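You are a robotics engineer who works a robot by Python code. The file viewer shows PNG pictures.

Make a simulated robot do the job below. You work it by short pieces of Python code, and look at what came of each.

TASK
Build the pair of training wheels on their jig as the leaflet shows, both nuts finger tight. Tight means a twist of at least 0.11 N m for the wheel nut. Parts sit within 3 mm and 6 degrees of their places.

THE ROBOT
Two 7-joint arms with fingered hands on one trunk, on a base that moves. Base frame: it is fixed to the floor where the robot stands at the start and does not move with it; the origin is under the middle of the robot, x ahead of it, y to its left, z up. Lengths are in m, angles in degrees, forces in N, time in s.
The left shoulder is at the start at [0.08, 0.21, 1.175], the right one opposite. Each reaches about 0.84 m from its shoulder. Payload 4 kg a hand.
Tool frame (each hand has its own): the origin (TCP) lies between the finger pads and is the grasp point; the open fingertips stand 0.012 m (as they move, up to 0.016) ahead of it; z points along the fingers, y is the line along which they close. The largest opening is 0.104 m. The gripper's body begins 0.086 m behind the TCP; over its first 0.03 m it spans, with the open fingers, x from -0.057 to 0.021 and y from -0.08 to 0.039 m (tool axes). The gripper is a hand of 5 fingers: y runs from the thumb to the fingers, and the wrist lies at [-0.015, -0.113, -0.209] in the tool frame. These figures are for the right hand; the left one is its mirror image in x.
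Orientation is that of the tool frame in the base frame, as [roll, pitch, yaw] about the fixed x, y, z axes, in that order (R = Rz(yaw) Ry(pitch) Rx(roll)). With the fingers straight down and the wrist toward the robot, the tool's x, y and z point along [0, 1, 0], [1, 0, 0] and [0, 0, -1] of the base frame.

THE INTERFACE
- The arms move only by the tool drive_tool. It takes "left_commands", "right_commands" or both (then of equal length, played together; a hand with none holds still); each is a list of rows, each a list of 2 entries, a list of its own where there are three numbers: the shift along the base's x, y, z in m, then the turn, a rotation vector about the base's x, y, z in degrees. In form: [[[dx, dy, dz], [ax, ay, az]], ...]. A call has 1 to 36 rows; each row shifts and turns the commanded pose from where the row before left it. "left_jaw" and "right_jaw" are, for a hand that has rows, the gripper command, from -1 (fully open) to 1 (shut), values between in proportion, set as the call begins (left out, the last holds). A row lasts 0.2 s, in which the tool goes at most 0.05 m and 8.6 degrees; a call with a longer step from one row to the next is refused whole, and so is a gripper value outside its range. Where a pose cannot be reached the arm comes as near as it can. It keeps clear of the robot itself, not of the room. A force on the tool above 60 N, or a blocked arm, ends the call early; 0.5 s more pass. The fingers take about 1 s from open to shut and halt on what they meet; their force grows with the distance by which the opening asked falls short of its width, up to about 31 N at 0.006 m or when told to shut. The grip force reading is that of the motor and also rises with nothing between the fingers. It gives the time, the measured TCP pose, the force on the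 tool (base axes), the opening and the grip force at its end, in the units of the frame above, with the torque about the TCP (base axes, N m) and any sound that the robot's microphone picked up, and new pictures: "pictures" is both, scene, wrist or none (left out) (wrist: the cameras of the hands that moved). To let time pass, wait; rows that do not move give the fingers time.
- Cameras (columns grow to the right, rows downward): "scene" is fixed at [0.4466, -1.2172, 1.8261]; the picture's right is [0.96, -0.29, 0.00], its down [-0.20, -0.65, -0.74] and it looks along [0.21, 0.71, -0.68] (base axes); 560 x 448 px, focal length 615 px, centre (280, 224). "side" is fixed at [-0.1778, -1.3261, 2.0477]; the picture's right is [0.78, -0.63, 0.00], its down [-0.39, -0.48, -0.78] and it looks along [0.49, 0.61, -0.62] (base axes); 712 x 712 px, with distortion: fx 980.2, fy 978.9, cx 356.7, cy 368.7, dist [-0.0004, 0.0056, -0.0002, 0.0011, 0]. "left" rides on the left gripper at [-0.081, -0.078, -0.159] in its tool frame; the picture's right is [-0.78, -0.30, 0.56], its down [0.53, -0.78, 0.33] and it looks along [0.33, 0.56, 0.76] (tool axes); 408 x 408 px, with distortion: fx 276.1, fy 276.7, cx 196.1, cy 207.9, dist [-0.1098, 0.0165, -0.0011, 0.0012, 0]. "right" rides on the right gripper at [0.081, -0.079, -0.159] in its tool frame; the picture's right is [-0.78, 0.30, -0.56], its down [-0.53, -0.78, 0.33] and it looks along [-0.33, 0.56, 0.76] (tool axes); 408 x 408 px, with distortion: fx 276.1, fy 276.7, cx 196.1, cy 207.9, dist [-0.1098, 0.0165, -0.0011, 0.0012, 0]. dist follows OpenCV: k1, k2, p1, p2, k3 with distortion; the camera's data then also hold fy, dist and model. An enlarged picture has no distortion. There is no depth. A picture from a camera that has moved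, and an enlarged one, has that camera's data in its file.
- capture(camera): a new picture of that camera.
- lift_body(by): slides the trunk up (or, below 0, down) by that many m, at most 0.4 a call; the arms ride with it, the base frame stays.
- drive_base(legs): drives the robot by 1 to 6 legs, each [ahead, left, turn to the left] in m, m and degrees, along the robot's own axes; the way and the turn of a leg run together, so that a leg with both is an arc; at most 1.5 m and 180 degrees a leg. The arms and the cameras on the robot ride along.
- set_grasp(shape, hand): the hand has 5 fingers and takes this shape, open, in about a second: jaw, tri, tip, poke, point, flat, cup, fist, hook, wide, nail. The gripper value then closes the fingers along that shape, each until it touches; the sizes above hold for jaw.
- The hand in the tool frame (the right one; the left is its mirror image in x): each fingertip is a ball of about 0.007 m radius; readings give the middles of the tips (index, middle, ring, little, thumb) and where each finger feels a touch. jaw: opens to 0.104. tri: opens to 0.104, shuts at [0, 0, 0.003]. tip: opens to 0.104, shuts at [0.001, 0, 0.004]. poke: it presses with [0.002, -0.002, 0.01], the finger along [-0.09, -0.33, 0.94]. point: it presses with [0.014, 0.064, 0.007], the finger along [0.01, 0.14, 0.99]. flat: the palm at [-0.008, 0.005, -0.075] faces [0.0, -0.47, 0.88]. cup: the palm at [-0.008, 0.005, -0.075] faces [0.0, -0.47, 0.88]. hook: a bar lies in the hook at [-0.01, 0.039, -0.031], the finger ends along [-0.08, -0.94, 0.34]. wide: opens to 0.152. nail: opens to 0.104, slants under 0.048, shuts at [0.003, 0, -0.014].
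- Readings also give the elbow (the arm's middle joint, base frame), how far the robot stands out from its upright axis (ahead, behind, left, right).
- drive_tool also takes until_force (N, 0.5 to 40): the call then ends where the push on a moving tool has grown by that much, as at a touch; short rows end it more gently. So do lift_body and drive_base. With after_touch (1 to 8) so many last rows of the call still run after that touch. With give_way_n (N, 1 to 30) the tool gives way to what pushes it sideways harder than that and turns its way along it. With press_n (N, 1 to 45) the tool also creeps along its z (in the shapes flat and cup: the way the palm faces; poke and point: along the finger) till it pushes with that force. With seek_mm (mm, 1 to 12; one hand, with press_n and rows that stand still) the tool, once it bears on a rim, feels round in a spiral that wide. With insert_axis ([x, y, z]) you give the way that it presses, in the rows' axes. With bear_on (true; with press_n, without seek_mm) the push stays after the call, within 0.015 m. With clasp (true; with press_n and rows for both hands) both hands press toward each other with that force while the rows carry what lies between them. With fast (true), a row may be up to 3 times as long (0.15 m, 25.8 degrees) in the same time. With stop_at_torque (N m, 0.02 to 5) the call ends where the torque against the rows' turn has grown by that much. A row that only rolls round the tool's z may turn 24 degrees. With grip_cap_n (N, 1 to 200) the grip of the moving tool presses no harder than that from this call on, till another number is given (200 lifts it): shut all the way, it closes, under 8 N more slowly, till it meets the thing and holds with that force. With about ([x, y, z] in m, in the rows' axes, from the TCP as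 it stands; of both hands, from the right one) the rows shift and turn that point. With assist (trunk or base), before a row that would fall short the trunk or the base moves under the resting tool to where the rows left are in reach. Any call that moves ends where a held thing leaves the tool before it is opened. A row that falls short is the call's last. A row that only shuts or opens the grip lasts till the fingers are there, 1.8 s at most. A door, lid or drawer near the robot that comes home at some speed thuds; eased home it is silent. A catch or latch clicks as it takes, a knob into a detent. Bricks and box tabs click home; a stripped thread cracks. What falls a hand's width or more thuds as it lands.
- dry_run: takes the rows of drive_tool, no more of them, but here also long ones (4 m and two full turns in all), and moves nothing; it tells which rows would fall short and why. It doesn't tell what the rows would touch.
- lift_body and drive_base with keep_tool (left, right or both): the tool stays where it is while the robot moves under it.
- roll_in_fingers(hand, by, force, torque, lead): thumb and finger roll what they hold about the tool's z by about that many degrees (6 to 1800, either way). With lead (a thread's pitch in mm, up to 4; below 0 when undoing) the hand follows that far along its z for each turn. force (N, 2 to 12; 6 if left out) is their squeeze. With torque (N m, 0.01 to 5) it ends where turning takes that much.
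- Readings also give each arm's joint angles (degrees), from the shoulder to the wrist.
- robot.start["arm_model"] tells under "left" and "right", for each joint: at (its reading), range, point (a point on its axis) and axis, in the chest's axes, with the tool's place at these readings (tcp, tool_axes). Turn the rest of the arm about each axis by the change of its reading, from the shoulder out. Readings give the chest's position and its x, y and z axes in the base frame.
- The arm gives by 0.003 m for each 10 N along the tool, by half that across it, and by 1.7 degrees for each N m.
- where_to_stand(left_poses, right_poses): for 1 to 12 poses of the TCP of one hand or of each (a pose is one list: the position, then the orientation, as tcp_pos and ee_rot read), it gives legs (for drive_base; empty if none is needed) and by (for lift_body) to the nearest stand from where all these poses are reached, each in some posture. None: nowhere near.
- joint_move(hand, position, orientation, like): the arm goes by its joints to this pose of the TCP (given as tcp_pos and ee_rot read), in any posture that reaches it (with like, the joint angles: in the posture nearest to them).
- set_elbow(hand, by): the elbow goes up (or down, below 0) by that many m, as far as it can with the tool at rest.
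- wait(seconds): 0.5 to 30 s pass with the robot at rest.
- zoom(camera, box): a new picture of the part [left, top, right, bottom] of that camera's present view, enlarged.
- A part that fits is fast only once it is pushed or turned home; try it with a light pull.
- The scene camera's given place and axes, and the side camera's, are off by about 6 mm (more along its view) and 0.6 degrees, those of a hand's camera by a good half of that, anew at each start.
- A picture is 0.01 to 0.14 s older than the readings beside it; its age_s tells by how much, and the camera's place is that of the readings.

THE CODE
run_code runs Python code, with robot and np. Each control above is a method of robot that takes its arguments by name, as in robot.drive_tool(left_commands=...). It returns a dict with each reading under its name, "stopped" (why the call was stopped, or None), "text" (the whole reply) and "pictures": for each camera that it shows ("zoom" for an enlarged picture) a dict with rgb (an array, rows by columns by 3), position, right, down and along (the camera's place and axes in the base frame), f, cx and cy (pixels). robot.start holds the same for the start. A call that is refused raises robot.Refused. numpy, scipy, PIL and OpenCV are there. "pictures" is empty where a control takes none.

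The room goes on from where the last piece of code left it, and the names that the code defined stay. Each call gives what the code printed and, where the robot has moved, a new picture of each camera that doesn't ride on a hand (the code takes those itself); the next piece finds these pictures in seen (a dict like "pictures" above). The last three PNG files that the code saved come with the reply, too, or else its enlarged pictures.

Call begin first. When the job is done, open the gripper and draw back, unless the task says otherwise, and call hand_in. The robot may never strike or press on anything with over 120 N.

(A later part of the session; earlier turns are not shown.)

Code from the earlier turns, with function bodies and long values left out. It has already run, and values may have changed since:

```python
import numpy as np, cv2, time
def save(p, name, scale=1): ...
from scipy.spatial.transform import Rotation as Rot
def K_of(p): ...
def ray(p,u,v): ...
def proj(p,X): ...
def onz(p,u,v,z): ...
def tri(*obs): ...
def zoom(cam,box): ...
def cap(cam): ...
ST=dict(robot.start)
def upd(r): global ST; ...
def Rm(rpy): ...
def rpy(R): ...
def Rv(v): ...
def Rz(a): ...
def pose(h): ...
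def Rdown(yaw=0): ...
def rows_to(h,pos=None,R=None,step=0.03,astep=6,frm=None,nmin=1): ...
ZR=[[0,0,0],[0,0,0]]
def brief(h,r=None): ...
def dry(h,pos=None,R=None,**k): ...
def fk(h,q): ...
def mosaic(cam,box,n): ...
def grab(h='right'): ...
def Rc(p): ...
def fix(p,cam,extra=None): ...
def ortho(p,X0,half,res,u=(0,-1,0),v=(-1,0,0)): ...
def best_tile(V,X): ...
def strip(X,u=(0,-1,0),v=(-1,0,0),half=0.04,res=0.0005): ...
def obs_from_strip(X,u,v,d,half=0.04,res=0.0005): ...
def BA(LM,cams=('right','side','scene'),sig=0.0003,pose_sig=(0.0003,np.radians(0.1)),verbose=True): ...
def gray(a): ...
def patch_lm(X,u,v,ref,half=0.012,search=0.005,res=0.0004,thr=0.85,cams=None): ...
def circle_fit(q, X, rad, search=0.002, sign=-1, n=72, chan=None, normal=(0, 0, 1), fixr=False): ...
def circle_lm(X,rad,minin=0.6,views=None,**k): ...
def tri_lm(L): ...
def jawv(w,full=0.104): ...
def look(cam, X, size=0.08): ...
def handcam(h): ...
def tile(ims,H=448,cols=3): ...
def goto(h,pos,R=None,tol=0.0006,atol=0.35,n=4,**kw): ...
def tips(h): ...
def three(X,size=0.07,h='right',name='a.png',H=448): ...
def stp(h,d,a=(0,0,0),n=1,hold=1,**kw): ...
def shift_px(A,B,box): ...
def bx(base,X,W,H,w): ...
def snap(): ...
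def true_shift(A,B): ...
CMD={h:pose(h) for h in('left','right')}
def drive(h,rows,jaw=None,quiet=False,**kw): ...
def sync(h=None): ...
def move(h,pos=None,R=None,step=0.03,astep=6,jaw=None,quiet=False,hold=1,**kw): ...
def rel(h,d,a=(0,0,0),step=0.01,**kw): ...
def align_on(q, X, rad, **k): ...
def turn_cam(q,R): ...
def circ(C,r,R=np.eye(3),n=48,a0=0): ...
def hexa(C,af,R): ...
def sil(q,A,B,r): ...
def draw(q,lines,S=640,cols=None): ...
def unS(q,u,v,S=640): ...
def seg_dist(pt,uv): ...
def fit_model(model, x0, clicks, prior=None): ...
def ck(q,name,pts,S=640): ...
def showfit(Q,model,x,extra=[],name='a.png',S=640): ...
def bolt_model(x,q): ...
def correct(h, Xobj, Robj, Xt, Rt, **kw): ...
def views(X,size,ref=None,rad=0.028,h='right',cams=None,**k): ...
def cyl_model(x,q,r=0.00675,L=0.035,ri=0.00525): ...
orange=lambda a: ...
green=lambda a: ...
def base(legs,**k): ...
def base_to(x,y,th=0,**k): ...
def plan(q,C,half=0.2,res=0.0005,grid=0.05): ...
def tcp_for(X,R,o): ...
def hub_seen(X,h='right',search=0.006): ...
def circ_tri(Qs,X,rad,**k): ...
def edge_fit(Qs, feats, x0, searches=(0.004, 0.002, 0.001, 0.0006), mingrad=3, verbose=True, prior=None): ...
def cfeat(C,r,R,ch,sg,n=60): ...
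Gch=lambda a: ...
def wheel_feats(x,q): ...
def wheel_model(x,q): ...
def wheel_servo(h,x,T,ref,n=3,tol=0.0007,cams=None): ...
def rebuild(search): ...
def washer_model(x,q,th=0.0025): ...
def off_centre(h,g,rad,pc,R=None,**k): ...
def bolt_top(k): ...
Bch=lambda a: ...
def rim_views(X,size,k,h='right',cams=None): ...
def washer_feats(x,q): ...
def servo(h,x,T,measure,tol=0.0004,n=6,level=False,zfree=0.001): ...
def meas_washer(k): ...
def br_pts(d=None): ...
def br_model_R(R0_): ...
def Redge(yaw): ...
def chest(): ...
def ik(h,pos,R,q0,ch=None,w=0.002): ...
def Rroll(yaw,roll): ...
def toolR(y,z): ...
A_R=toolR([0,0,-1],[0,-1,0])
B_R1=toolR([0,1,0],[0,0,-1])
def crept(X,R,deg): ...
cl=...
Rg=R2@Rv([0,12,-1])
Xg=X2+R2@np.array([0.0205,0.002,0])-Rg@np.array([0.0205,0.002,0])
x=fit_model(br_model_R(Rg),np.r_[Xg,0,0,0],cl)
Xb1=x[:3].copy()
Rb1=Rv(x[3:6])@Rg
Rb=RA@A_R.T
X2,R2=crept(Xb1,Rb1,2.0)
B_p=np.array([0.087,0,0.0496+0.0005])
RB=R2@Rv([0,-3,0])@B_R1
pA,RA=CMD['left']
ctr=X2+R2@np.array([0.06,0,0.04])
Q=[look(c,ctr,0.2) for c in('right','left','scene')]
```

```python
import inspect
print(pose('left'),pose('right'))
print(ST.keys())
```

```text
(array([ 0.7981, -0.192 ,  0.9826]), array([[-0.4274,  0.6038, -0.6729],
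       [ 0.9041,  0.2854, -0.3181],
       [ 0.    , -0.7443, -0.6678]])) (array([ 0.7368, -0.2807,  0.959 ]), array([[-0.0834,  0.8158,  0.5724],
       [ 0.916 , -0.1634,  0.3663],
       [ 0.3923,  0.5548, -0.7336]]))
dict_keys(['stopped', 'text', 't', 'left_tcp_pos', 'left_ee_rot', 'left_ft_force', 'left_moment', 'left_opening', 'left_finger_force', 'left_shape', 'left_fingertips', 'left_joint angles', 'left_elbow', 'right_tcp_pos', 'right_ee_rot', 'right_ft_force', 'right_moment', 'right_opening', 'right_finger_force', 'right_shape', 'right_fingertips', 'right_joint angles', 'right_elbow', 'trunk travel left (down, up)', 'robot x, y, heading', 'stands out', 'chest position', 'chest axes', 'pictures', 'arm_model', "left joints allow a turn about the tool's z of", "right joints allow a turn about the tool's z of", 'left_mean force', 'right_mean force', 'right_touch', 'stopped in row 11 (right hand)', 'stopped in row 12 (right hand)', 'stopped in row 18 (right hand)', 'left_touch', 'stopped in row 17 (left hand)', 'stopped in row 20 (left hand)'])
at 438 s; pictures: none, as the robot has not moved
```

```python
r=robot.capture(camera='scene'); s1=r['pictures']['scene']['rgb']
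r=robot.capture(camera='side'); s2=r['pictures']['side']['rgb']
from PIL import Image
Image.fromarray(s1).resize((1120,896),Image.LANCZOS).save('s1.png'); Image.fromarray(s2).resize((1068,1068),Image.LANCZOS).save('s2.png')
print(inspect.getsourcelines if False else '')
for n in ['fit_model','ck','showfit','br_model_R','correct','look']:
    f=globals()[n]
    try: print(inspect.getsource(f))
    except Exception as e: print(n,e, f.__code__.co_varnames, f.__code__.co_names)
```

```text
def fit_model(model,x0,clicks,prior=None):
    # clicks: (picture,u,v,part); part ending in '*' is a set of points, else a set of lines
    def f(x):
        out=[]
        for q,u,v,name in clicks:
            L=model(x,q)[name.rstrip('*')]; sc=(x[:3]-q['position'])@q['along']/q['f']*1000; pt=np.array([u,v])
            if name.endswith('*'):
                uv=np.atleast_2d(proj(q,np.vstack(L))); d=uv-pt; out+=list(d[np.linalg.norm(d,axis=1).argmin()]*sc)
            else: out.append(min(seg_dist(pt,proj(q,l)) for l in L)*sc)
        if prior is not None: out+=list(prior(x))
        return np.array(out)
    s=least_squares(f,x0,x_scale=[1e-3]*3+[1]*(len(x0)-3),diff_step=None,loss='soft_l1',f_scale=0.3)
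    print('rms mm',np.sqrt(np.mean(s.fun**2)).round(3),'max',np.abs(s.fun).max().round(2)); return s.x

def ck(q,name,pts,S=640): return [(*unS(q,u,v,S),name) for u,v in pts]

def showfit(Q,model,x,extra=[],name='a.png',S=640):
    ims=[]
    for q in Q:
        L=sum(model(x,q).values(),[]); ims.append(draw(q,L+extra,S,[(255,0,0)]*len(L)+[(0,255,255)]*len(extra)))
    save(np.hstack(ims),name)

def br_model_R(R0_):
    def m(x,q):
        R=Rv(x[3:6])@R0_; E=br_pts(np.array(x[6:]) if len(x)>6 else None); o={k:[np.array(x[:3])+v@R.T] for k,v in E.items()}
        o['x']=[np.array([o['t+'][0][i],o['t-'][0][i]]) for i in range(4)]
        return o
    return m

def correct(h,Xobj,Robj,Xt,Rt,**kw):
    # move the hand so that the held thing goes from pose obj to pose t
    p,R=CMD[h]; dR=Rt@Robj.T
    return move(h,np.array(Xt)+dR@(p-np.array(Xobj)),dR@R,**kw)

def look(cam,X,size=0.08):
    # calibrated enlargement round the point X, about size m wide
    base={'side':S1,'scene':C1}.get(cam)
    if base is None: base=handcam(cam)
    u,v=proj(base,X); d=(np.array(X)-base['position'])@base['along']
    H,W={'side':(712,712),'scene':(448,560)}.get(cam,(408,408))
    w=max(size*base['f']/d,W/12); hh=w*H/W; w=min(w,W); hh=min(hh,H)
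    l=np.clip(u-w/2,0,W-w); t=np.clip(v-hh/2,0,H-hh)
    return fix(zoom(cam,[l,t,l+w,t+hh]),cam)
at 438 s; pictures: s1.png, s2.png
```

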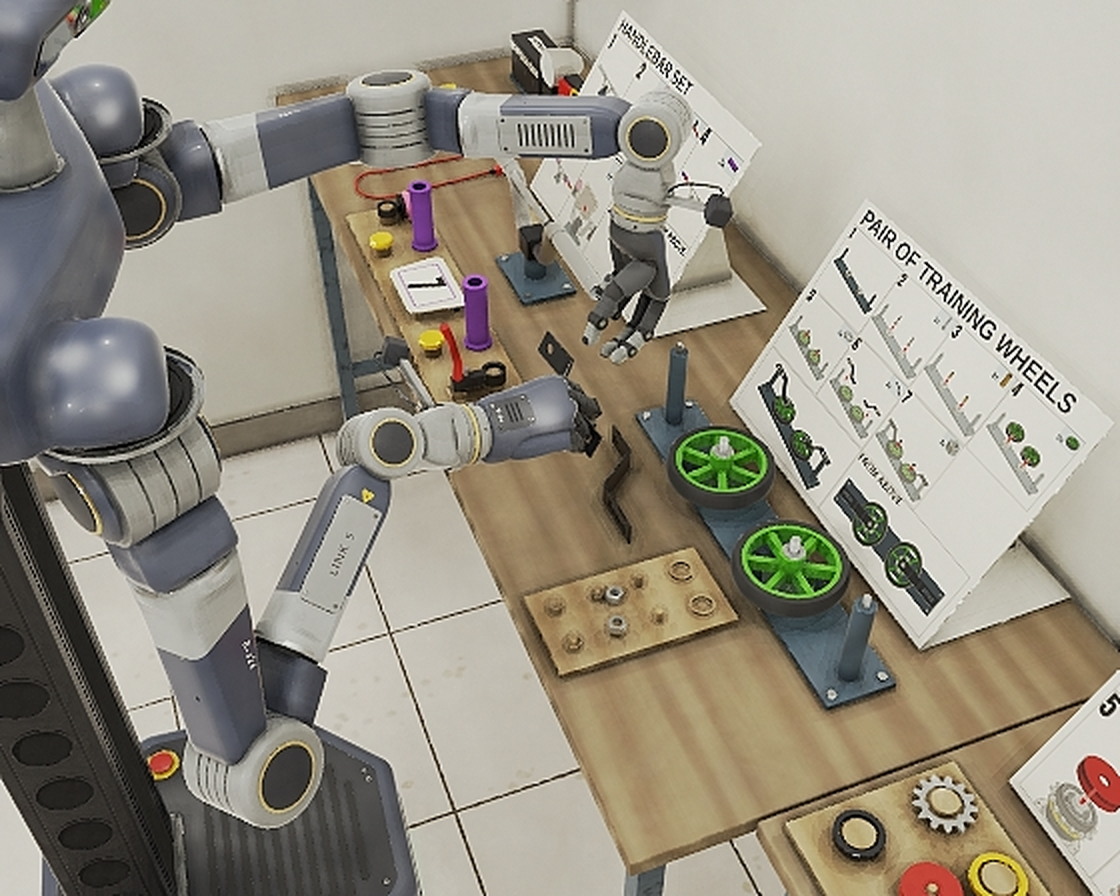

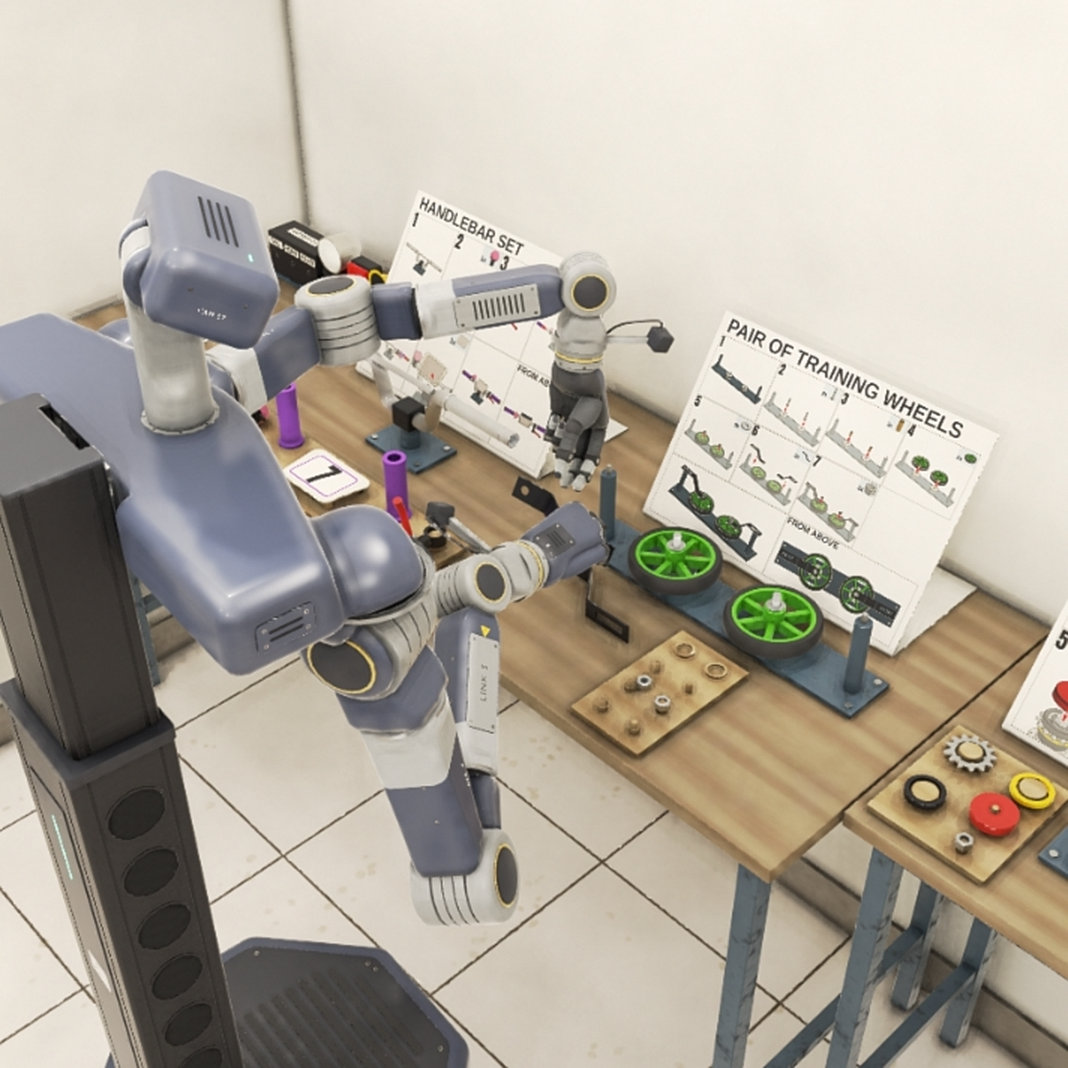

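```python
Xc=np.array([0.735,-0.245,0.955])
Q=[look('right',Xc,0.16),look('left',Xc,0.2),look('scene',Xc,0.2),look('side',Xc,0.2)]
ims=[draw(q,[],640) for q in Q]
save(np.hstack(ims[:2]),'a.png'); save(np.hstack(ims[2:]),'b.png')
print(X2,R2)
```

```text
[ 0.757  -0.1836  0.9601] [[ 0.1132  0.8156 -0.5675]
 [-0.896  -0.1631 -0.4131]
 [-0.4295  0.5552  0.7123]]
at 438 s; pictures: a.png, b.png
```

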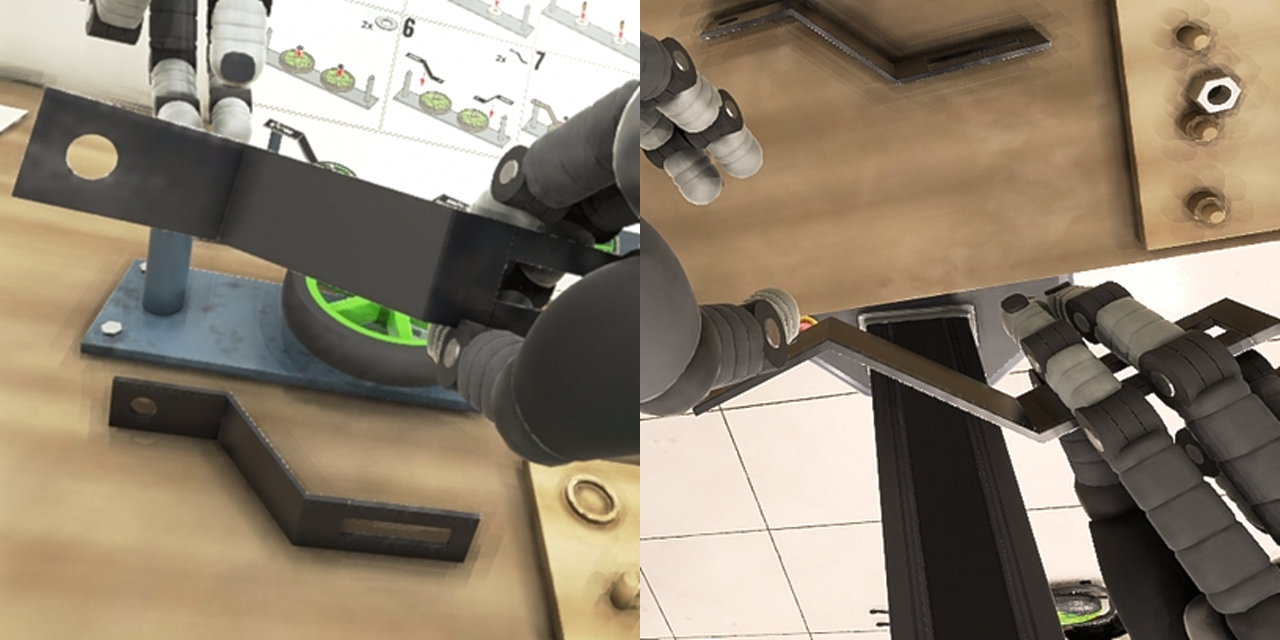

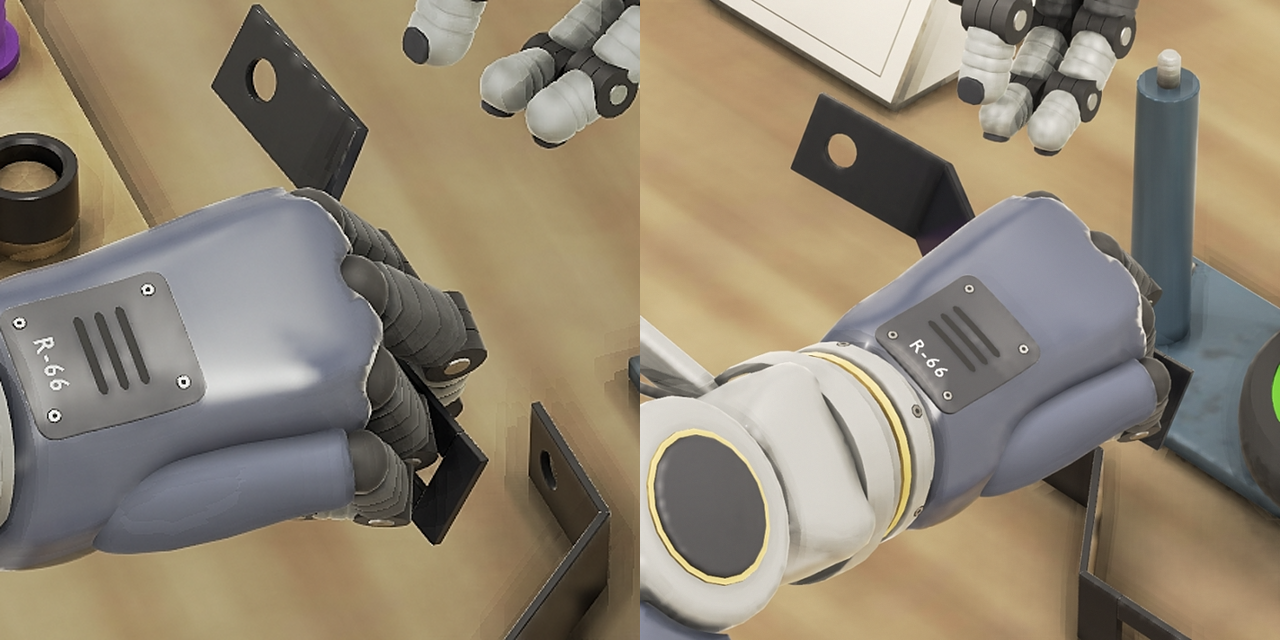

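```python
cl=ck(Q[0],'hc*',[(92,157)])+ck(Q[0],'t+*',[(46,87),(245,146),(452,209)])+ck(Q[0],'t-*',[(13,196),(222,243),(424,321)])
cl+=ck(Q[2],'hc*',[(261,79)])+ck(Q[2],'t+*',[(254,5),(484,457)])+ck(Q[2],'t-*',[(211,90),(436,543)])
cl+=ck(Q[3],'hc*',[(841-640,151)])+ck(Q[3],'t+*',[(821-640,95)])+ck(Q[3],'t-*',[(791-640,168)])
cl+=ck(Q[1],'t+*',[(1040-640,441),(822-640,340)])
m=br_model_R(R2)
x=fit_model(m,np.r_[X2,0,0,0],cl); print(x)
Xb=x[:3]; Rb=Rv(x[3:6])@R2; print(Rb.round(3))
showfit(Q[:2],m,x,name='a.png'); showfit(Q[2:],m,x,name='b.png')
p,R=pose('right'); print('in tool',R.T@(Xb-p),'\n',(R.T@Rb).round(3))
print('tips in bracket frame',[(Rb.T@(np.array(t)-Xb)*1000).round(1) for t in tips('right')])
print(ST['right_fingertips'],ST.get('right_touch'))
```

```text
rms mm 1.162 max 4.83
[  0.7407  -0.1787   0.9791  -7.8309 -31.0943   1.4132]
[[ 0.307  0.41  -0.859]
 [-0.934 -0.045 -0.355]
 [-0.184  0.911  0.369]]
in tool [ 0.101  -0.0024  0.0249] 
 [[-0.953  0.282 -0.109]
 [ 0.301  0.847 -0.438]
 [-0.031 -0.45  -0.892]]
tips in bracket frame [array([ 90.7, -10.7,  27.9]), array([107.3, -18.1,  31.4]), array([122.1,   3.1,  96. ]), array([133. ,   2.4, 101.8]), array([ 95.4, -21.5,  33.8])]
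[[0.0085, 0.0037, 0.0019], [-0.0098, 0.0009, 0.0016], [-0.0249, -0.005, -0.066], [-0.0362, -0.0048, -0.0712], [0.0003, -0.0066, 0.0014]] [[0.0087, 0.0166, -0.0281], None, [-0.0278, 0.0199, -0.0295], None, [0.001, -0.0098, -0.0182]]
at 438 s; pictures: a.png, b.png
```

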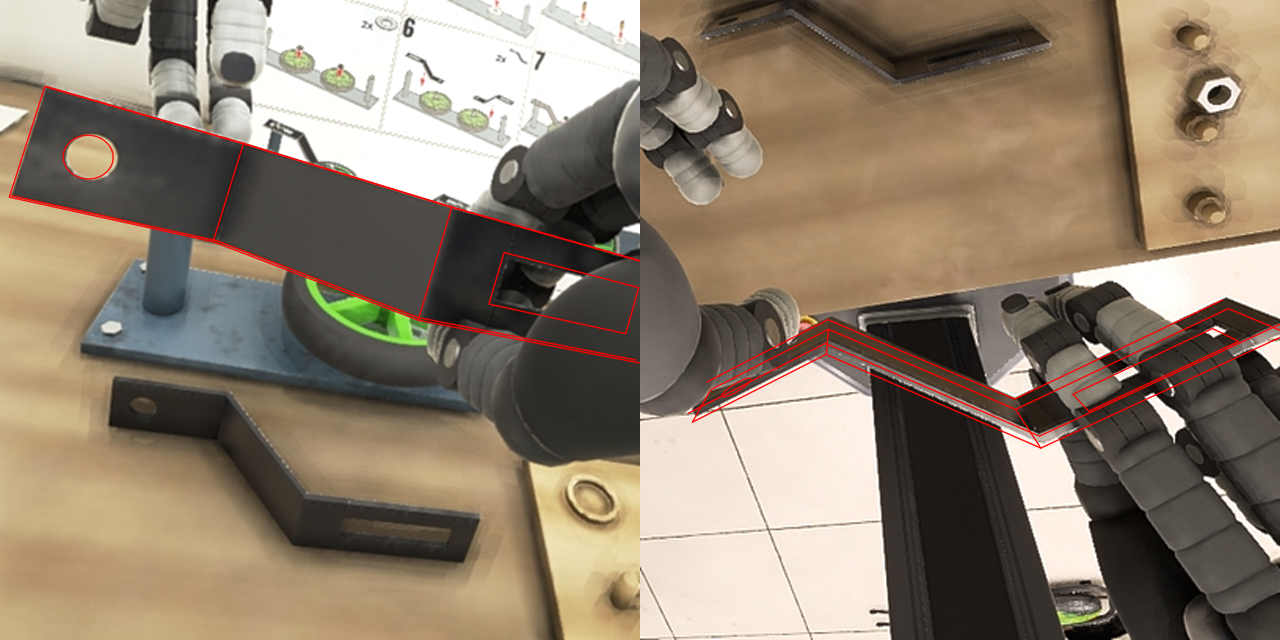

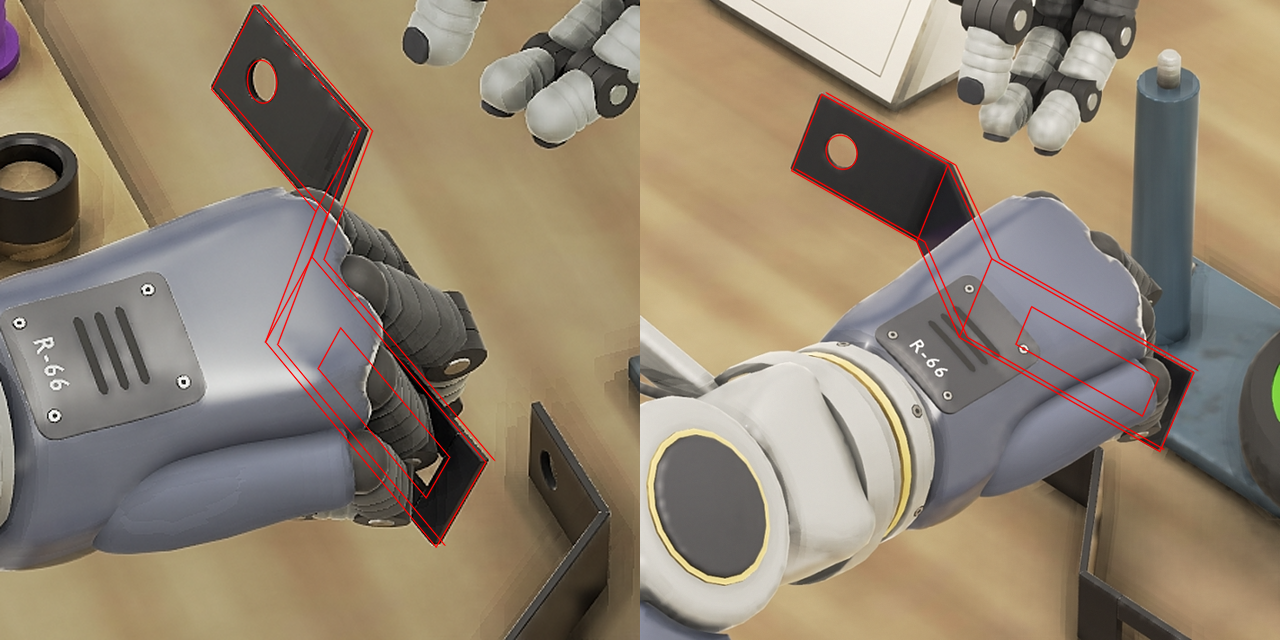

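```python
am=robot.start['arm_model']
for h in('left','right'): print(h,[j['range'] for j in am[h]['joints']] if 'joints' in am[h] else am[h])
print(ST['left_joint angles'],ST['right_joint angles'],ST['stands out'],ST['chest position'],ST['trunk travel left (down, up)'])
# bracket in tool (right)
p,R=pose('right'); G1=(R.T@(Xb-p),R.T@Rb)
def Rflat(yaw,pitch=0):
    # bracket N up, L pointing to -y at yaw 0; pitch>0 lowers the slot end
    return Rz(yaw)@np.array([[0,1,0],[-1,0,0],[0,0,1.]])@Rv([0,pitch,0])
print(Rflat(0,23.5).round(2))
SL=np.degrees(np.arctan2(49.6,42))
def slant_grip(h,Xo,Ro,s=0.0405,ang=SL,depth=0.003):
    # tool pose for a grip across the width on the slant, index side toward the hole
    sd=np.array([np.cos(np.radians(SL)),0,np.sin(np.radians(SL))]); c=np.array([0.0355,0,0])+s*sd
    z=-np.array([-np.sin(np.radians(ang)),0,np.cos(np.radians(ang))]); y=np.array([0,1.,0]) if h=='right' else np.array([0,-1.,0])
    Rt=toolR(y,z); return Xo+Ro@(c-depth*z),Ro@Rt
XR=np.array([0.9297,-0.4368,0.866]); XL=np.array([0.9165,-0.2734,0.866])
pp,Rp=slant_grip('right',XR,Rflat(4.7)); print(pp,Rp.round(2),rpy(Rp))
print(robot.where_to_stand(right_poses=[list(pp)+list(rpy(Rp)),list(pp+[0,0,0.05])+list(rpy(Rp))])['text'])
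```

```text
left {'at': [-44.14, 83.3, 14.91, 72.97, -41.32, -115.44, 6.46], 'range': [[-107.0, 107.0], [-66.0, 124.0], [-147.0, 147.0], [2.0, 147.0], [-164.0, 164.0], [-115.0, 115.0], [-172.0, 172.0]], 'point': [[0.0772, 0.2124, 0.0699], [0.0773, 0.2123, -0.0001], [0.1415, 0.15, -0.0104], [0.2861, 0.0026, -0.0534], [0.3177, 0.0069, 0.0393], [0.4106, -0.0134, 0.2198], [0.4529, -0.0135, 0.164]], 'axis': [[-0.0023, 0.002, 1.0], [-0.6964, -0.7176, -0.0002], [-0.713, 0.6919, 0.1136], [-0.652, -0.7139, 0.2555], [-0.4554, 0.0993, -0.8847], [-0.0895, -0.9938, -0.0655], [-0.6042, 0.0019, 0.7968]], 'slides': [False, False, False, False, False, False, False], 'tcp': [0.5247, -0.0289, 0.0109], 'tool_axes': [[-0.0001, 1.0, -0.0025], [1.0, 0.0001, 0.003], [0.003, -0.0025, -1.0]]}
right {'at': [77.42, 63.04, -24.36, 100.01, 62.92, -115.39, -10.06], 'range': [[-107.0, 107.0], [-66.0, 124.0], [-147.0, 147.0], [2.0, 147.0], [-164.0, 164.0], [-115.0, 115.0], [-172.0, 172.0]], 'point': [[0.0772, -0.2076, 0.0707], [0.0773, -0.2077, 0.0007], [0.0949, -0.2861, -0.0399], [0.1261, -0.4627, -0.1509], [0.1637, -0.4594, -0.0604], [0.2553, -0.4911, 0.119], [0.2976, -0.4913, 0.0633]], 'axis': [[0.0023, -0.002, -1.0], [-0.976, -0.2179, -0.0018], [0.1952, -0.8708, -0.4512], [-0.8492, -0.3802, 0.3665], [0.4493, -0.1554, 0.8798], [-0.1393, -0.9849, -0.1028], [0.6046, -0.0024, -0.7965]], 'slides': [False, False, False, False, False, False, False], 'tcp': [0.3695, -0.4767, -0.0898], 'tool_axes': [[0.0002, 1.0, -0.0029], [1.0, -0.0001, 0.0035], [0.0035, -0.0029, -1.0]]}
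[11.0, 88.9, -77.9, 44.3, 90.1, -103.3, 59.6] [58.6, 17.8, -98.7, 121.4, -26.6, -55.7, 65.6] [0.668, 0.27, 0.357, 0.372] [0.2538, -0.2539, 1.1746] [-0.55, 0.29]
[[ 0.    1.    0.  ]
 [-0.92  0.   -0.4 ]
 [-0.4   0.    0.92]]
[ 0.9346 -0.496   0.8988] [[-0.05  1.    0.06]
 [ 0.64  0.08 -0.76]
 [-0.76  0.   -0.65]] [180.      49.7429  94.7   ]
legs: [[0.075, 0.0, 0.0]]
by: 0.0
at 438 s; pictures: scene, side
```

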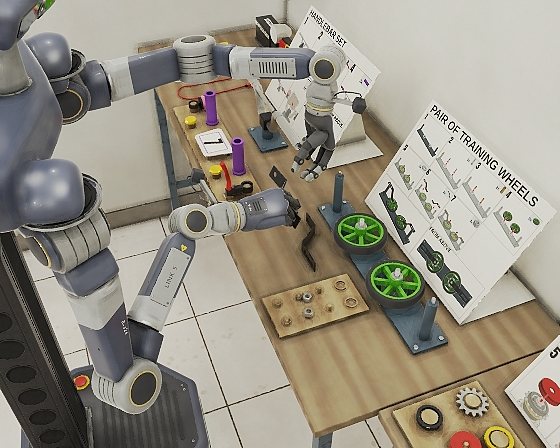

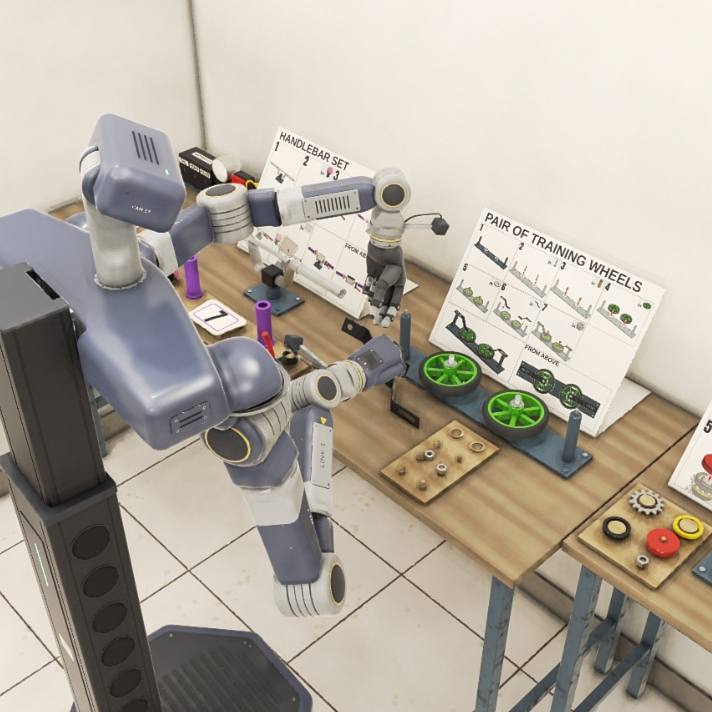

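```python
TZ=0.8018
def on_table(xy,yaw,pitch=23.5):
    # bracket pose with its lower bend on the table at xy
    Ro=Rflat(yaw,pitch); return np.array([xy[0],xy[1],TZ])-Ro@np.array([0.0362,0,-0.0015]),Ro
Xo,Ro=on_table((0.77,-0.545),4.7,17)
Rl=Ro@G1[1].T; pl=Xo-Rl@G1[0]; print('lay',pl,rpy(Rl),Rl.round(2))
Xo2,Ro2=on_table((0.77,-0.545),4.7)
pk,Rk=slant_grip('right',Xo2,Ro2)
c0,Rch=chest()
q0=np.array(ST['right_joint angles'])
for bx_,by_ in [(0.251,-0.254),(0.27,-0.13),(0.27,-0.03),(0.3,-0.13),(0.3,-0.03),(0.3,0.07)]:
    for dz in(0,0.08):
        ch=(np.array([bx_,by_,c0[2]+dz]),Rch); print((bx_,by_,dz))
        for nm,(a,b) in dict(lay=(pl,Rl),pick=(pk,Rk),place=(pp,Rp)).items():
            q,e,pts=ik('right',a,b,np.array([65,75,-75,100,60,-70,20.]),ch); print('   ',nm,q.round(),round(e,2),'elbow',pts[3].round(2),'wrist',pts[5].round(2))
```

```text
lay [ 0.7603 -0.6147  0.816 ] [-149.0107  -10.0341   78.033 ] [[ 0.2   0.86 -0.47]
 [ 0.96 -0.09  0.25]
 [ 0.17 -0.51 -0.84]]
(0.251, -0.254, 0)
    lay [ 57.  65. -77.  61.  71. -80.  14.] 0.0 elbow [ 0.46 -0.7   1.05] wrist [ 0.76 -0.67  1.05]
    pick [  62.   67. -104.   98.   21.  -66.   40.] 0.0 elbow [ 0.44 -0.72  1.06] wrist [ 0.65 -0.51  1.02]
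    place [  16.   79. -100.   57.   25.  -76.   36.] 0.0 elbow [ 0.61 -0.56  1.12] wrist [ 0.81 -0.36  1.05]
(0.251, -0.254, 0.08)
    lay [ 54.  58. -78.  52.  67. -72.   8.] 0.0 elbow [ 0.46 -0.68  1.09] wrist [ 0.76 -0.67  1.05]
    pick [  61.   59. -111.   88.   11.  -58.   46.] 0.0 elbow [ 0.44 -0.7   1.11] wrist [ 0.65 -0.51  1.02]
    place [  12.   71. -104.   46.   21.  -69.   42.] 0.0 elbow [ 0.6  -0.54  1.16] wrist [ 0.81 -0.36  1.05]
(0.27, -0.13, 0)
    lay [ 59.  68. -71.  42.  72. -82.  -9.] 0.0 elbow [ 0.47 -0.59  1.06] wrist [ 0.76 -0.67  1.05]
    pick [ 81.  61. -97.  93.  27. -54.  13.] 0.0 elbow [ 0.37 -0.6   1.03] wrist [ 0.65 -0.51  1.02]
    place [  36.   78. -100.   66.   21.  -68.   30.] 0.0 elbow [ 0.57 -0.53  1.11] wrist [ 0.81 -0.36  1.05]
(0.27, -0.13, 0.08)
    lay [ 54.  63. -70.  30.  71. -72. -16.] 0.0 elbow [ 0.49 -0.56  1.11] wrist [ 0.76 -0.67  1.05]
    pick [  81.   52. -101.   83.   17.  -44.   15.] 0.0 elbow [ 0.37 -0.58  1.08] wrist [ 0.65 -0.51  1.02]
    place [  33.   70. -105.   57.   15.  -62.   38.] 0.0 elbow [ 0.58 -0.51  1.16] wrist [ 0.81 -0.36  1.05]
(0.27, -0.03, 0)
    lay [ 47.  77. -62.   2.  73. -77. -36.] 0.49 elbow [ 0.53 -0.46  1.1 ] wrist [ 0.75 -0.66  1.05]
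    pick [ 84.  59. -85.  79.  40. -47. -12.] 0.0 elbow [ 0.35 -0.49  1.02] wrist [ 0.65 -0.51  1.02]
    place [ 46.  76. -96.  62.  20. -57.  21.] 0.0 elbow [ 0.53 -0.46  1.1 ] wrist [ 0.81 -0.36  1.05]
(0.27, -0.03, 0.08)
    lay [ 47.  70. -62.   2.  73. -65. -37.] 1.36 elbow [ 0.52 -0.45  1.14] wrist [ 0.74 -0.65  1.05]
    pick [ 82.  51. -87.  68.  35. -37. -15.] 0.0 elbow [ 0.36 -0.47  1.06] wrist [ 0.65 -0.51  1.02]
    place [  42.   69. -101.   52.   13.  -49.   30.] 0.0 elbow [ 0.54 -0.44  1.15] wrist [ 0.81 -0.36  1.05]
(0.3, -0.13, 0)
    lay [ 66.  66. -73.  51.  72. -83.  -6.] 0.0 elbow [ 0.47 -0.6   1.05] wrist [ 0.76 -0.67  1.05]
    pick [  88.   61. -100.   98.   26.  -54.   13.] 0.0 elbow [ 0.37 -0.6   1.03] wrist [ 0.65 -0.51  1.02]
    place [  41.   77. -101.   75.   19.  -72.   33.] 0.0 elbow [ 0.59 -0.55  1.11] wrist [ 0.81 -0.36  1.05]
(0.3, -0.13, 0.08)
    lay [ 62.  60. -73.  41.  70. -74. -13.] 0.0 elbow [ 0.48 -0.57  1.1 ] wrist [ 0.76 -0.67  1.05]
    pick [  88.   52. -106.   88.   16.  -44.   16.] 0.0 elbow [ 0.37 -0.58  1.08] wrist [ 0.65 -0.51  1.02]
    place [  38.   70. -107.   66.   12.  -66.   40.] 0.0 elbow [ 0.59 -0.53  1.16] wrist [ 0.81 -0.36  1.05]
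(0.3, -0.03, 0)
    lay [ 54.  75. -64.  13.  73. -81. -32.] 0.0 elbow [ 0.53 -0.48  1.09] wrist [ 0.76 -0.67  1.05]
    pick [ 91.  57. -87.  84.  40. -48. -14.] 0.0 elbow [ 0.35 -0.49  1.01] wrist [ 0.65 -0.51  1.02]
    place [ 52.  75. -97.  71.  18. -60.  22.] 0.0 elbow [ 0.54 -0.48  1.1 ] wrist [ 0.81 -0.36  1.05]
(0.3, -0.03, 0.08)
    lay [ 49.  69. -62.   2.  73. -69. -39.] 0.6 elbow [ 0.54 -0.46  1.14] wrist [ 0.75 -0.66  1.05]
    pick [ 89.  49. -89.  74.  34. -38. -17.] 0.0 elbow [ 0.36 -0.46  1.06] wrist [ 0.65 -0.51  1.02]
    place [  49.   69. -103.   62.   10.  -53.   31.] 0.0 elbow [ 0.55 -0.46  1.15] wrist [ 0.81 -0.36  1.05]
(0.3, 0.07, 0)
    lay [ 55.  78. -62.   2.  73. -67. -44.] 2.72 elbow [ 0.53 -0.39  1.1 ] wrist [ 0.72 -0.61  1.05]
    pick [ 85.  58. -74.  63.  56. -45. -40.] 0.0 elbow [ 0.38 -0.39  1.01] wrist [ 0.65 -0.51  1.02]
    place [ 58.  73. -91.  59.  21. -46.   8.] 0.0 elbow [ 0.51 -0.39  1.09] wrist [ 0.81 -0.36  1.05]
(0.3, 0.07, 0.08)
    lay [ 55.  70. -62.   2.  73. -55. -46.] 3.6 elbow [ 0.52 -0.38  1.14] wrist [ 0.71 -0.6   1.06]
    pick [ 82.  52. -73.  52.  57. -35. -49.] 0.0 elbow [ 0.39 -0.37  1.07] wrist [ 0.65 -0.51  1.02]
    place [ 54.  67. -96.  50.  12. -38.  18.] 0.0 elbow [ 0.52 -0.37  1.14] wrist [ 0.81 -0.36  1.05]
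at 438 s; pictures: none, as the robot has not moved
```

```python
sync()
pL,RL=pose('left')
move('left',pL+[-0.0,0.04,0.08],RL,step=0.03)
dry('left',np.array([0.69,0.03,1.10]),Rdown(0))
move('left',np.array([0.69,0.03,1.10]),Rdown(0),step=0.04,astep=8)
def lowest(Xo,Ro):
    E=br_pts(); A=np.vstack([E[k] for k in('b+','b-','t+','t-')]); return (Xo+A@Ro.T)[:,2]
tipsT=np.array(ST['right_fingertips'])
for roll in(0,10,15,20,27):
  for pit in(12,17,20):
    Ro=Rflat(4.7,pit)@Rv([-roll,0,0]); Xo=np.array([0.77,-0.51,0.9]); Xo[2]-=lowest(Xo,Ro).min()-TZ
    Rl=Ro@G1[1].T; pl=Xo-Rl@G1[0]
    print(roll,pit,'y',Rl[:,1].round(2),'z',Rl[:,2].round(2),'tips over table',(((pl+tipsT@Rl.T)[:,2]-TZ)*1000).round(),'bracket',((lowest(Xo,Ro)[:8]-TZ)*1000).round())
```

```text
[left] t=439.1 pos=[ 0.7956 -0.1501  1.0634] rot=[-131.9, 0.0, 115.3] F=[-0.6, -0.6, -0.6] M=[-0.01, 0.0, 0.01] open=0.0339 grip=0.1 stopped=None
every row is in reach
left fingertips at the last pose, as now bent (base frame): [[0.716, 0.019, 1.095], [0.716, 0.036, 1.095], [0.684, 0.053, 1.155], [0.683, 0.065, 1.161], [0.666, 0.028, 1.096]]
[left] t=441.6 pos=[0.6891 0.0307 1.0999] rot=[179.9, 0.2, 90.1] F=[0.6, -0.3, 0.3] M=[-0.03, -0.03, -0.03] open=0.0339 grip=0.0 stopped=None
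0 12 y [ 0.86 -0.13 -0.49] z [-0.47  0.18 -0.87] tips over table [17. 19. 78. 81. 21.] bracket [10.  0. 40. 25. 10.  0. 40. 25.]
0 17 y [ 0.86 -0.09 -0.51] z [-0.47  0.25 -0.84] tips over table [12. 12. 68. 70. 15.] bracket [15.  0. 35. 14. 15.  0. 35. 14.]
0 20 y [ 0.86 -0.06 -0.51] z [-0.48  0.3  -0.83] tips over table [ 9.  8. 62. 64. 11.] bracket [17.  0. 32.  8. 17.  0. 32.  8.]
10 12 y [ 0.77 -0.11 -0.63] z [-0.61  0.15 -0.78] tips over table [21. 23. 78. 81. 26.] bracket [10.  0. 39. 24. 15.  5. 44. 29.]
10 17 y [ 0.77 -0.06 -0.64] z [-0.62  0.21 -0.76] tips over table [16. 17. 69. 71. 20.] bracket [15.  0. 34. 13. 19.  5. 39. 18.]
10 20 y [ 0.76 -0.02 -0.65] z [-0.62  0.25 -0.74] tips over table [13. 12. 63. 64. 16.] bracket [17.  0. 32.  7. 22.  5. 36. 12.]
15 12 y [ 0.72 -0.1  -0.69] z [-0.68  0.13 -0.72] tips over table [23. 25. 77. 80. 28.] bracket [10.  0. 38. 23. 17.  7. 45. 30.]
15 17 y [ 0.71 -0.04 -0.7 ] z [-0.68  0.19 -0.7 ] tips over table [17. 19. 68. 70. 22.] bracket [15.  0. 34. 13. 21.  7. 40. 19.]
15 20 y [ 0.71 -0.01 -0.71] z [-0.69  0.23 -0.69] tips over table [14. 14. 62. 63. 19.] bracket [17.  0. 31.  6. 24.  7. 37. 13.]
20 12 y [ 0.66 -0.1  -0.75] z [-0.74  0.11 -0.66] tips over table [24. 27. 75. 79. 30.] bracket [10.  0. 37. 22. 20.  9. 46. 31.]
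20 17 y [ 0.65 -0.03 -0.76] z [-0.74  0.17 -0.65] tips over table [19. 20. 66. 68. 24.] bracket [15.  0. 32. 11. 24.  9. 41. 20.]
20 20 y [ 0.65  0.01 -0.76] z [-0.75  0.2  -0.63] tips over table [15. 16. 60. 62. 20.] bracket [17.  0. 29.  5. 26.  9. 38. 14.]
27 12 y [ 0.56 -0.09 -0.82] z [-0.82  0.09 -0.57] tips over table [25. 29. 72. 75. 32.] bracket [10.  0. 34. 20. 23. 12. 47. 32.]
27 17 y [ 0.56 -0.02 -0.83] z [-0.82  0.14 -0.56] tips over table [20. 22. 63. 65. 26.] bracket [15.  0. 30.  9. 27. 12. 42. 21.]
27 20 y [ 0.56  0.03 -0.83] z [-0.82  0.16 -0.54] tips over table [17. 18. 57. 58. 22.] bracket [17.  0. 27.  3. 29. 12. 39. 15.]
at 442 s; pictures: scene, side
```

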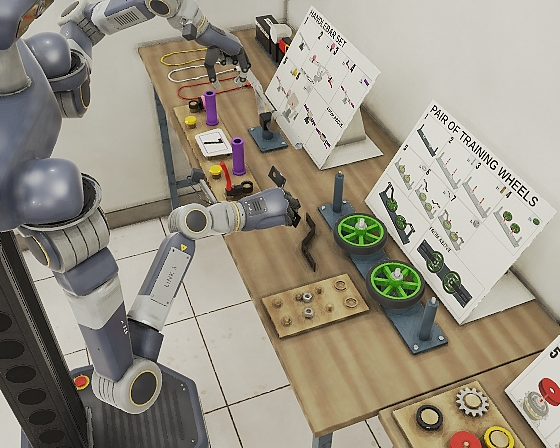

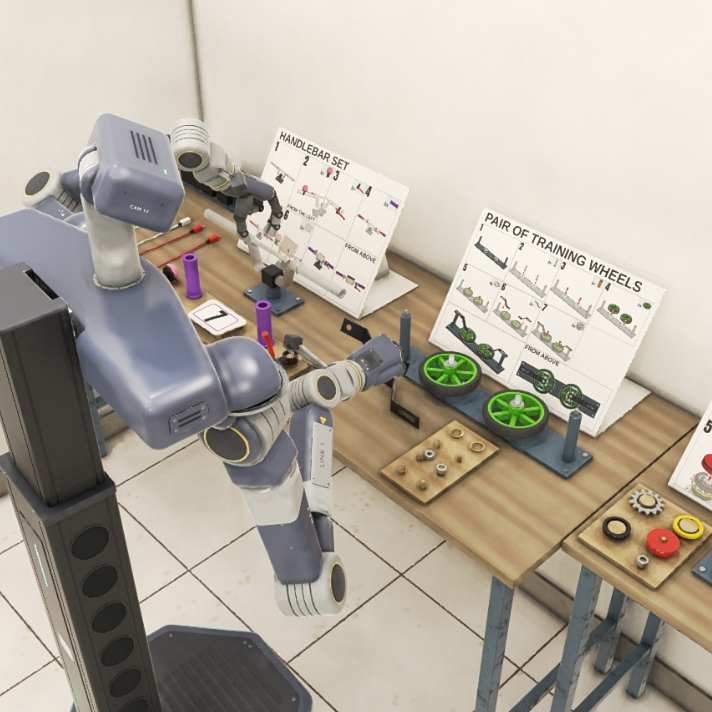

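```python
for roll in(10,15,20):
  for pit in(10,14,17):
    Ro=Rflat(4.7,pit)@Rv([roll,0,0]); Xo=np.array([0.77,-0.51,0.9]); Xo[2]-=lowest(Xo,Ro).min()-TZ
    Rl=Ro@G1[1].T; pl=Xo-Rl@G1[0]
    print(roll,pit,'y',Rl[:,1].round(2),'z',Rl[:,2].round(2),'tips over table',(((pl+tipsT@Rl.T)[:,2]-TZ)*1000).round(),'bracket',((lowest(Xo,Ro)[:8]-TZ)*1000).round())
Ro=Rflat(4.7,12)@Rv([12,0,0]); Xo=np.array([0.765,-0.515,0.9]); Xo[2]-=lowest(Xo,Ro).min()-TZ
Rl=Ro@G1[1].T; pl=Xo-Rl@G1[0]; print(pl,rpy(Rl))
pm=np.array([0.75,-0.45,1.0])
rows=rows_to('right',pm,Rl,0.04,8)
rows+=rows_to('right',pl+[0,0,0.06],Rl,0.04,8,frm=(pm,Rl))
print(len(rows),robot.dry_run(right_commands=rows)['text'])
```

```text
10 10 y [ 0.93 -0.17 -0.33] z [-0.3   0.17 -0.94] tips over table [20. 20. 83. 86. 22.] bracket [13.  5. 46. 33.  9.  0. 41. 28.]
10 14 y [ 0.93 -0.15 -0.35] z [-0.31  0.24 -0.92] tips over table [16. 15. 75. 78. 17.] bracket [17.  5. 42. 25. 12.  0. 37. 20.]
10 17 y [ 0.92 -0.13 -0.36] z [-0.31  0.28 -0.91] tips over table [12. 11. 70. 72. 13.] bracket [19.  5. 39. 18. 15.  0. 34. 13.]
15 10 y [ 0.95 -0.18 -0.25] z [-0.22  0.18 -0.96] tips over table [19. 19. 82. 86. 20.] bracket [16.  7. 47. 35.  9.  0. 40. 27.]
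15 14 y [ 0.95 -0.17 -0.27] z [-0.23  0.25 -0.94] tips over table [15. 14. 75. 77. 16.] bracket [19.  7. 43. 26. 12.  0. 36. 19.]
15 17 y [ 0.95 -0.15 -0.28] z [-0.23  0.3  -0.93] tips over table [12. 10. 69. 71. 12.] bracket [21.  7. 40. 19. 15.  0. 34. 13.]
20 10 y [ 0.97 -0.2  -0.17] z [-0.13  0.19 -0.97] tips over table [19. 18. 81. 84. 19.] bracket [18.  9. 48. 36.  9.  0. 39. 26.]
20 14 y [ 0.96 -0.18 -0.19] z [-0.14  0.26 -0.96] tips over table [15. 13. 74. 76. 15.] bracket [21.  9. 44. 27. 12.  0. 35. 18.]
20 17 y [ 0.96 -0.17 -0.2 ] z [-0.14  0.31 -0.94] tips over table [12.  9. 68. 70. 11.] bracket [24.  9. 41. 20. 15.  0. 32. 11.]
[ 0.7517 -0.6179  0.821 ] [-161.7527   -8.692    77.0967]
13 every row is in reach
right fingertips at the last pose, as now bent (base frame): [[0.757, -0.612, 0.878], [0.751, -0.629, 0.877], [0.76, -0.657, 0.94], [0.759, -0.669, 0.943], [0.747, -0.619, 0.881]]
at 442 s; pictures: scene, side
```

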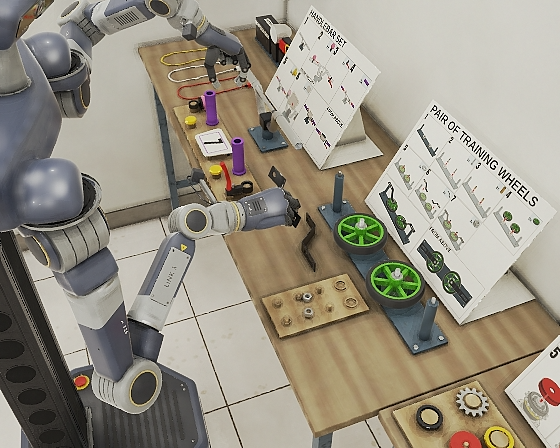

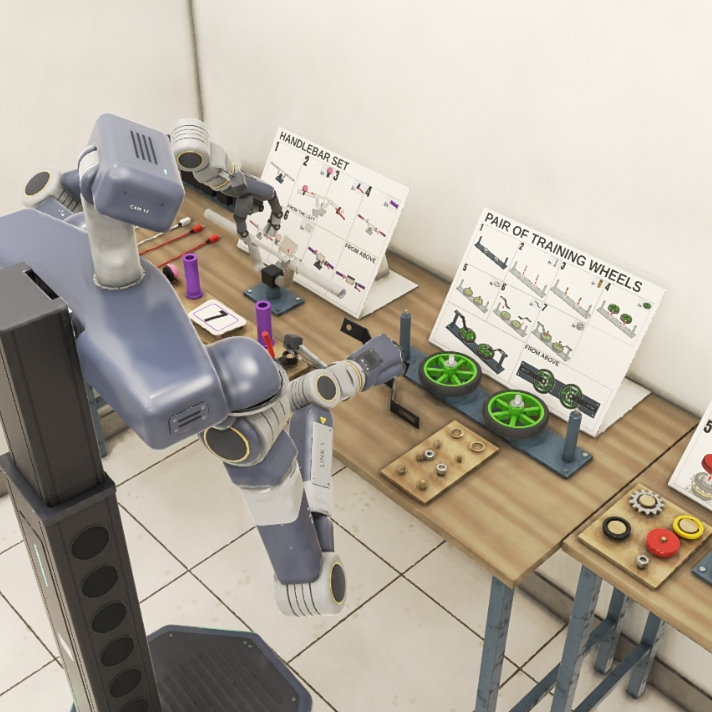

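```python
Ro=Rflat(4.7,14)@Rv([12,0,0]); Xo=np.array([0.765,-0.505,0.9]); Xo[2]-=lowest(Xo,Ro).min()-TZ
Rl=Ro@G1[1].T; pl=Xo-Rl@G1[0]; XoL,RoL=Xo.copy(),Ro.copy()
rows=rows_to('right',pm,Rl,0.03,6,frm=CMD['right'])
rows+=rows_to('right',pl+[0,0,0.04],Rl,0.03,6,frm=(pm,Rl))+[ZR]
drive('right',rows)
print(ST['right_joint angles'],ST['right_touch'])
def held(h,G): p,R=pose(h); return p+R@G[0],R@G[1]
Xh,Rh=held('right',G1); Xc=Xh+Rh@[0.06,0,0.025]
Q=[look('right',Xh+Rh@[0.04,0,0.01],0.14),look('scene',Xc,0.22),look('side',Xc,0.22)]
showfit(Q,br_model_R(Rh),np.r_[Xh,0,0,0])
```

```text
[right] t=445.8 pos=[ 0.7527 -0.6084  0.8578] rot=[-161.3, -10.7, 77.1] F=[0.8, -0.7, -1.4] M=[-0.06, 0.02, 0.01] open=0.0024 grip=13.7 stopped=None
[63.7, 52.1, -60.9, 82.3, 51.6, -86.7, 16.6] [[0.0084, 0.0164, -0.029], None, [-0.0279, 0.021, -0.029], None, [0.0029, -0.0091, -0.0155]]
at 446 s; pictures: scene, side, a.png
```

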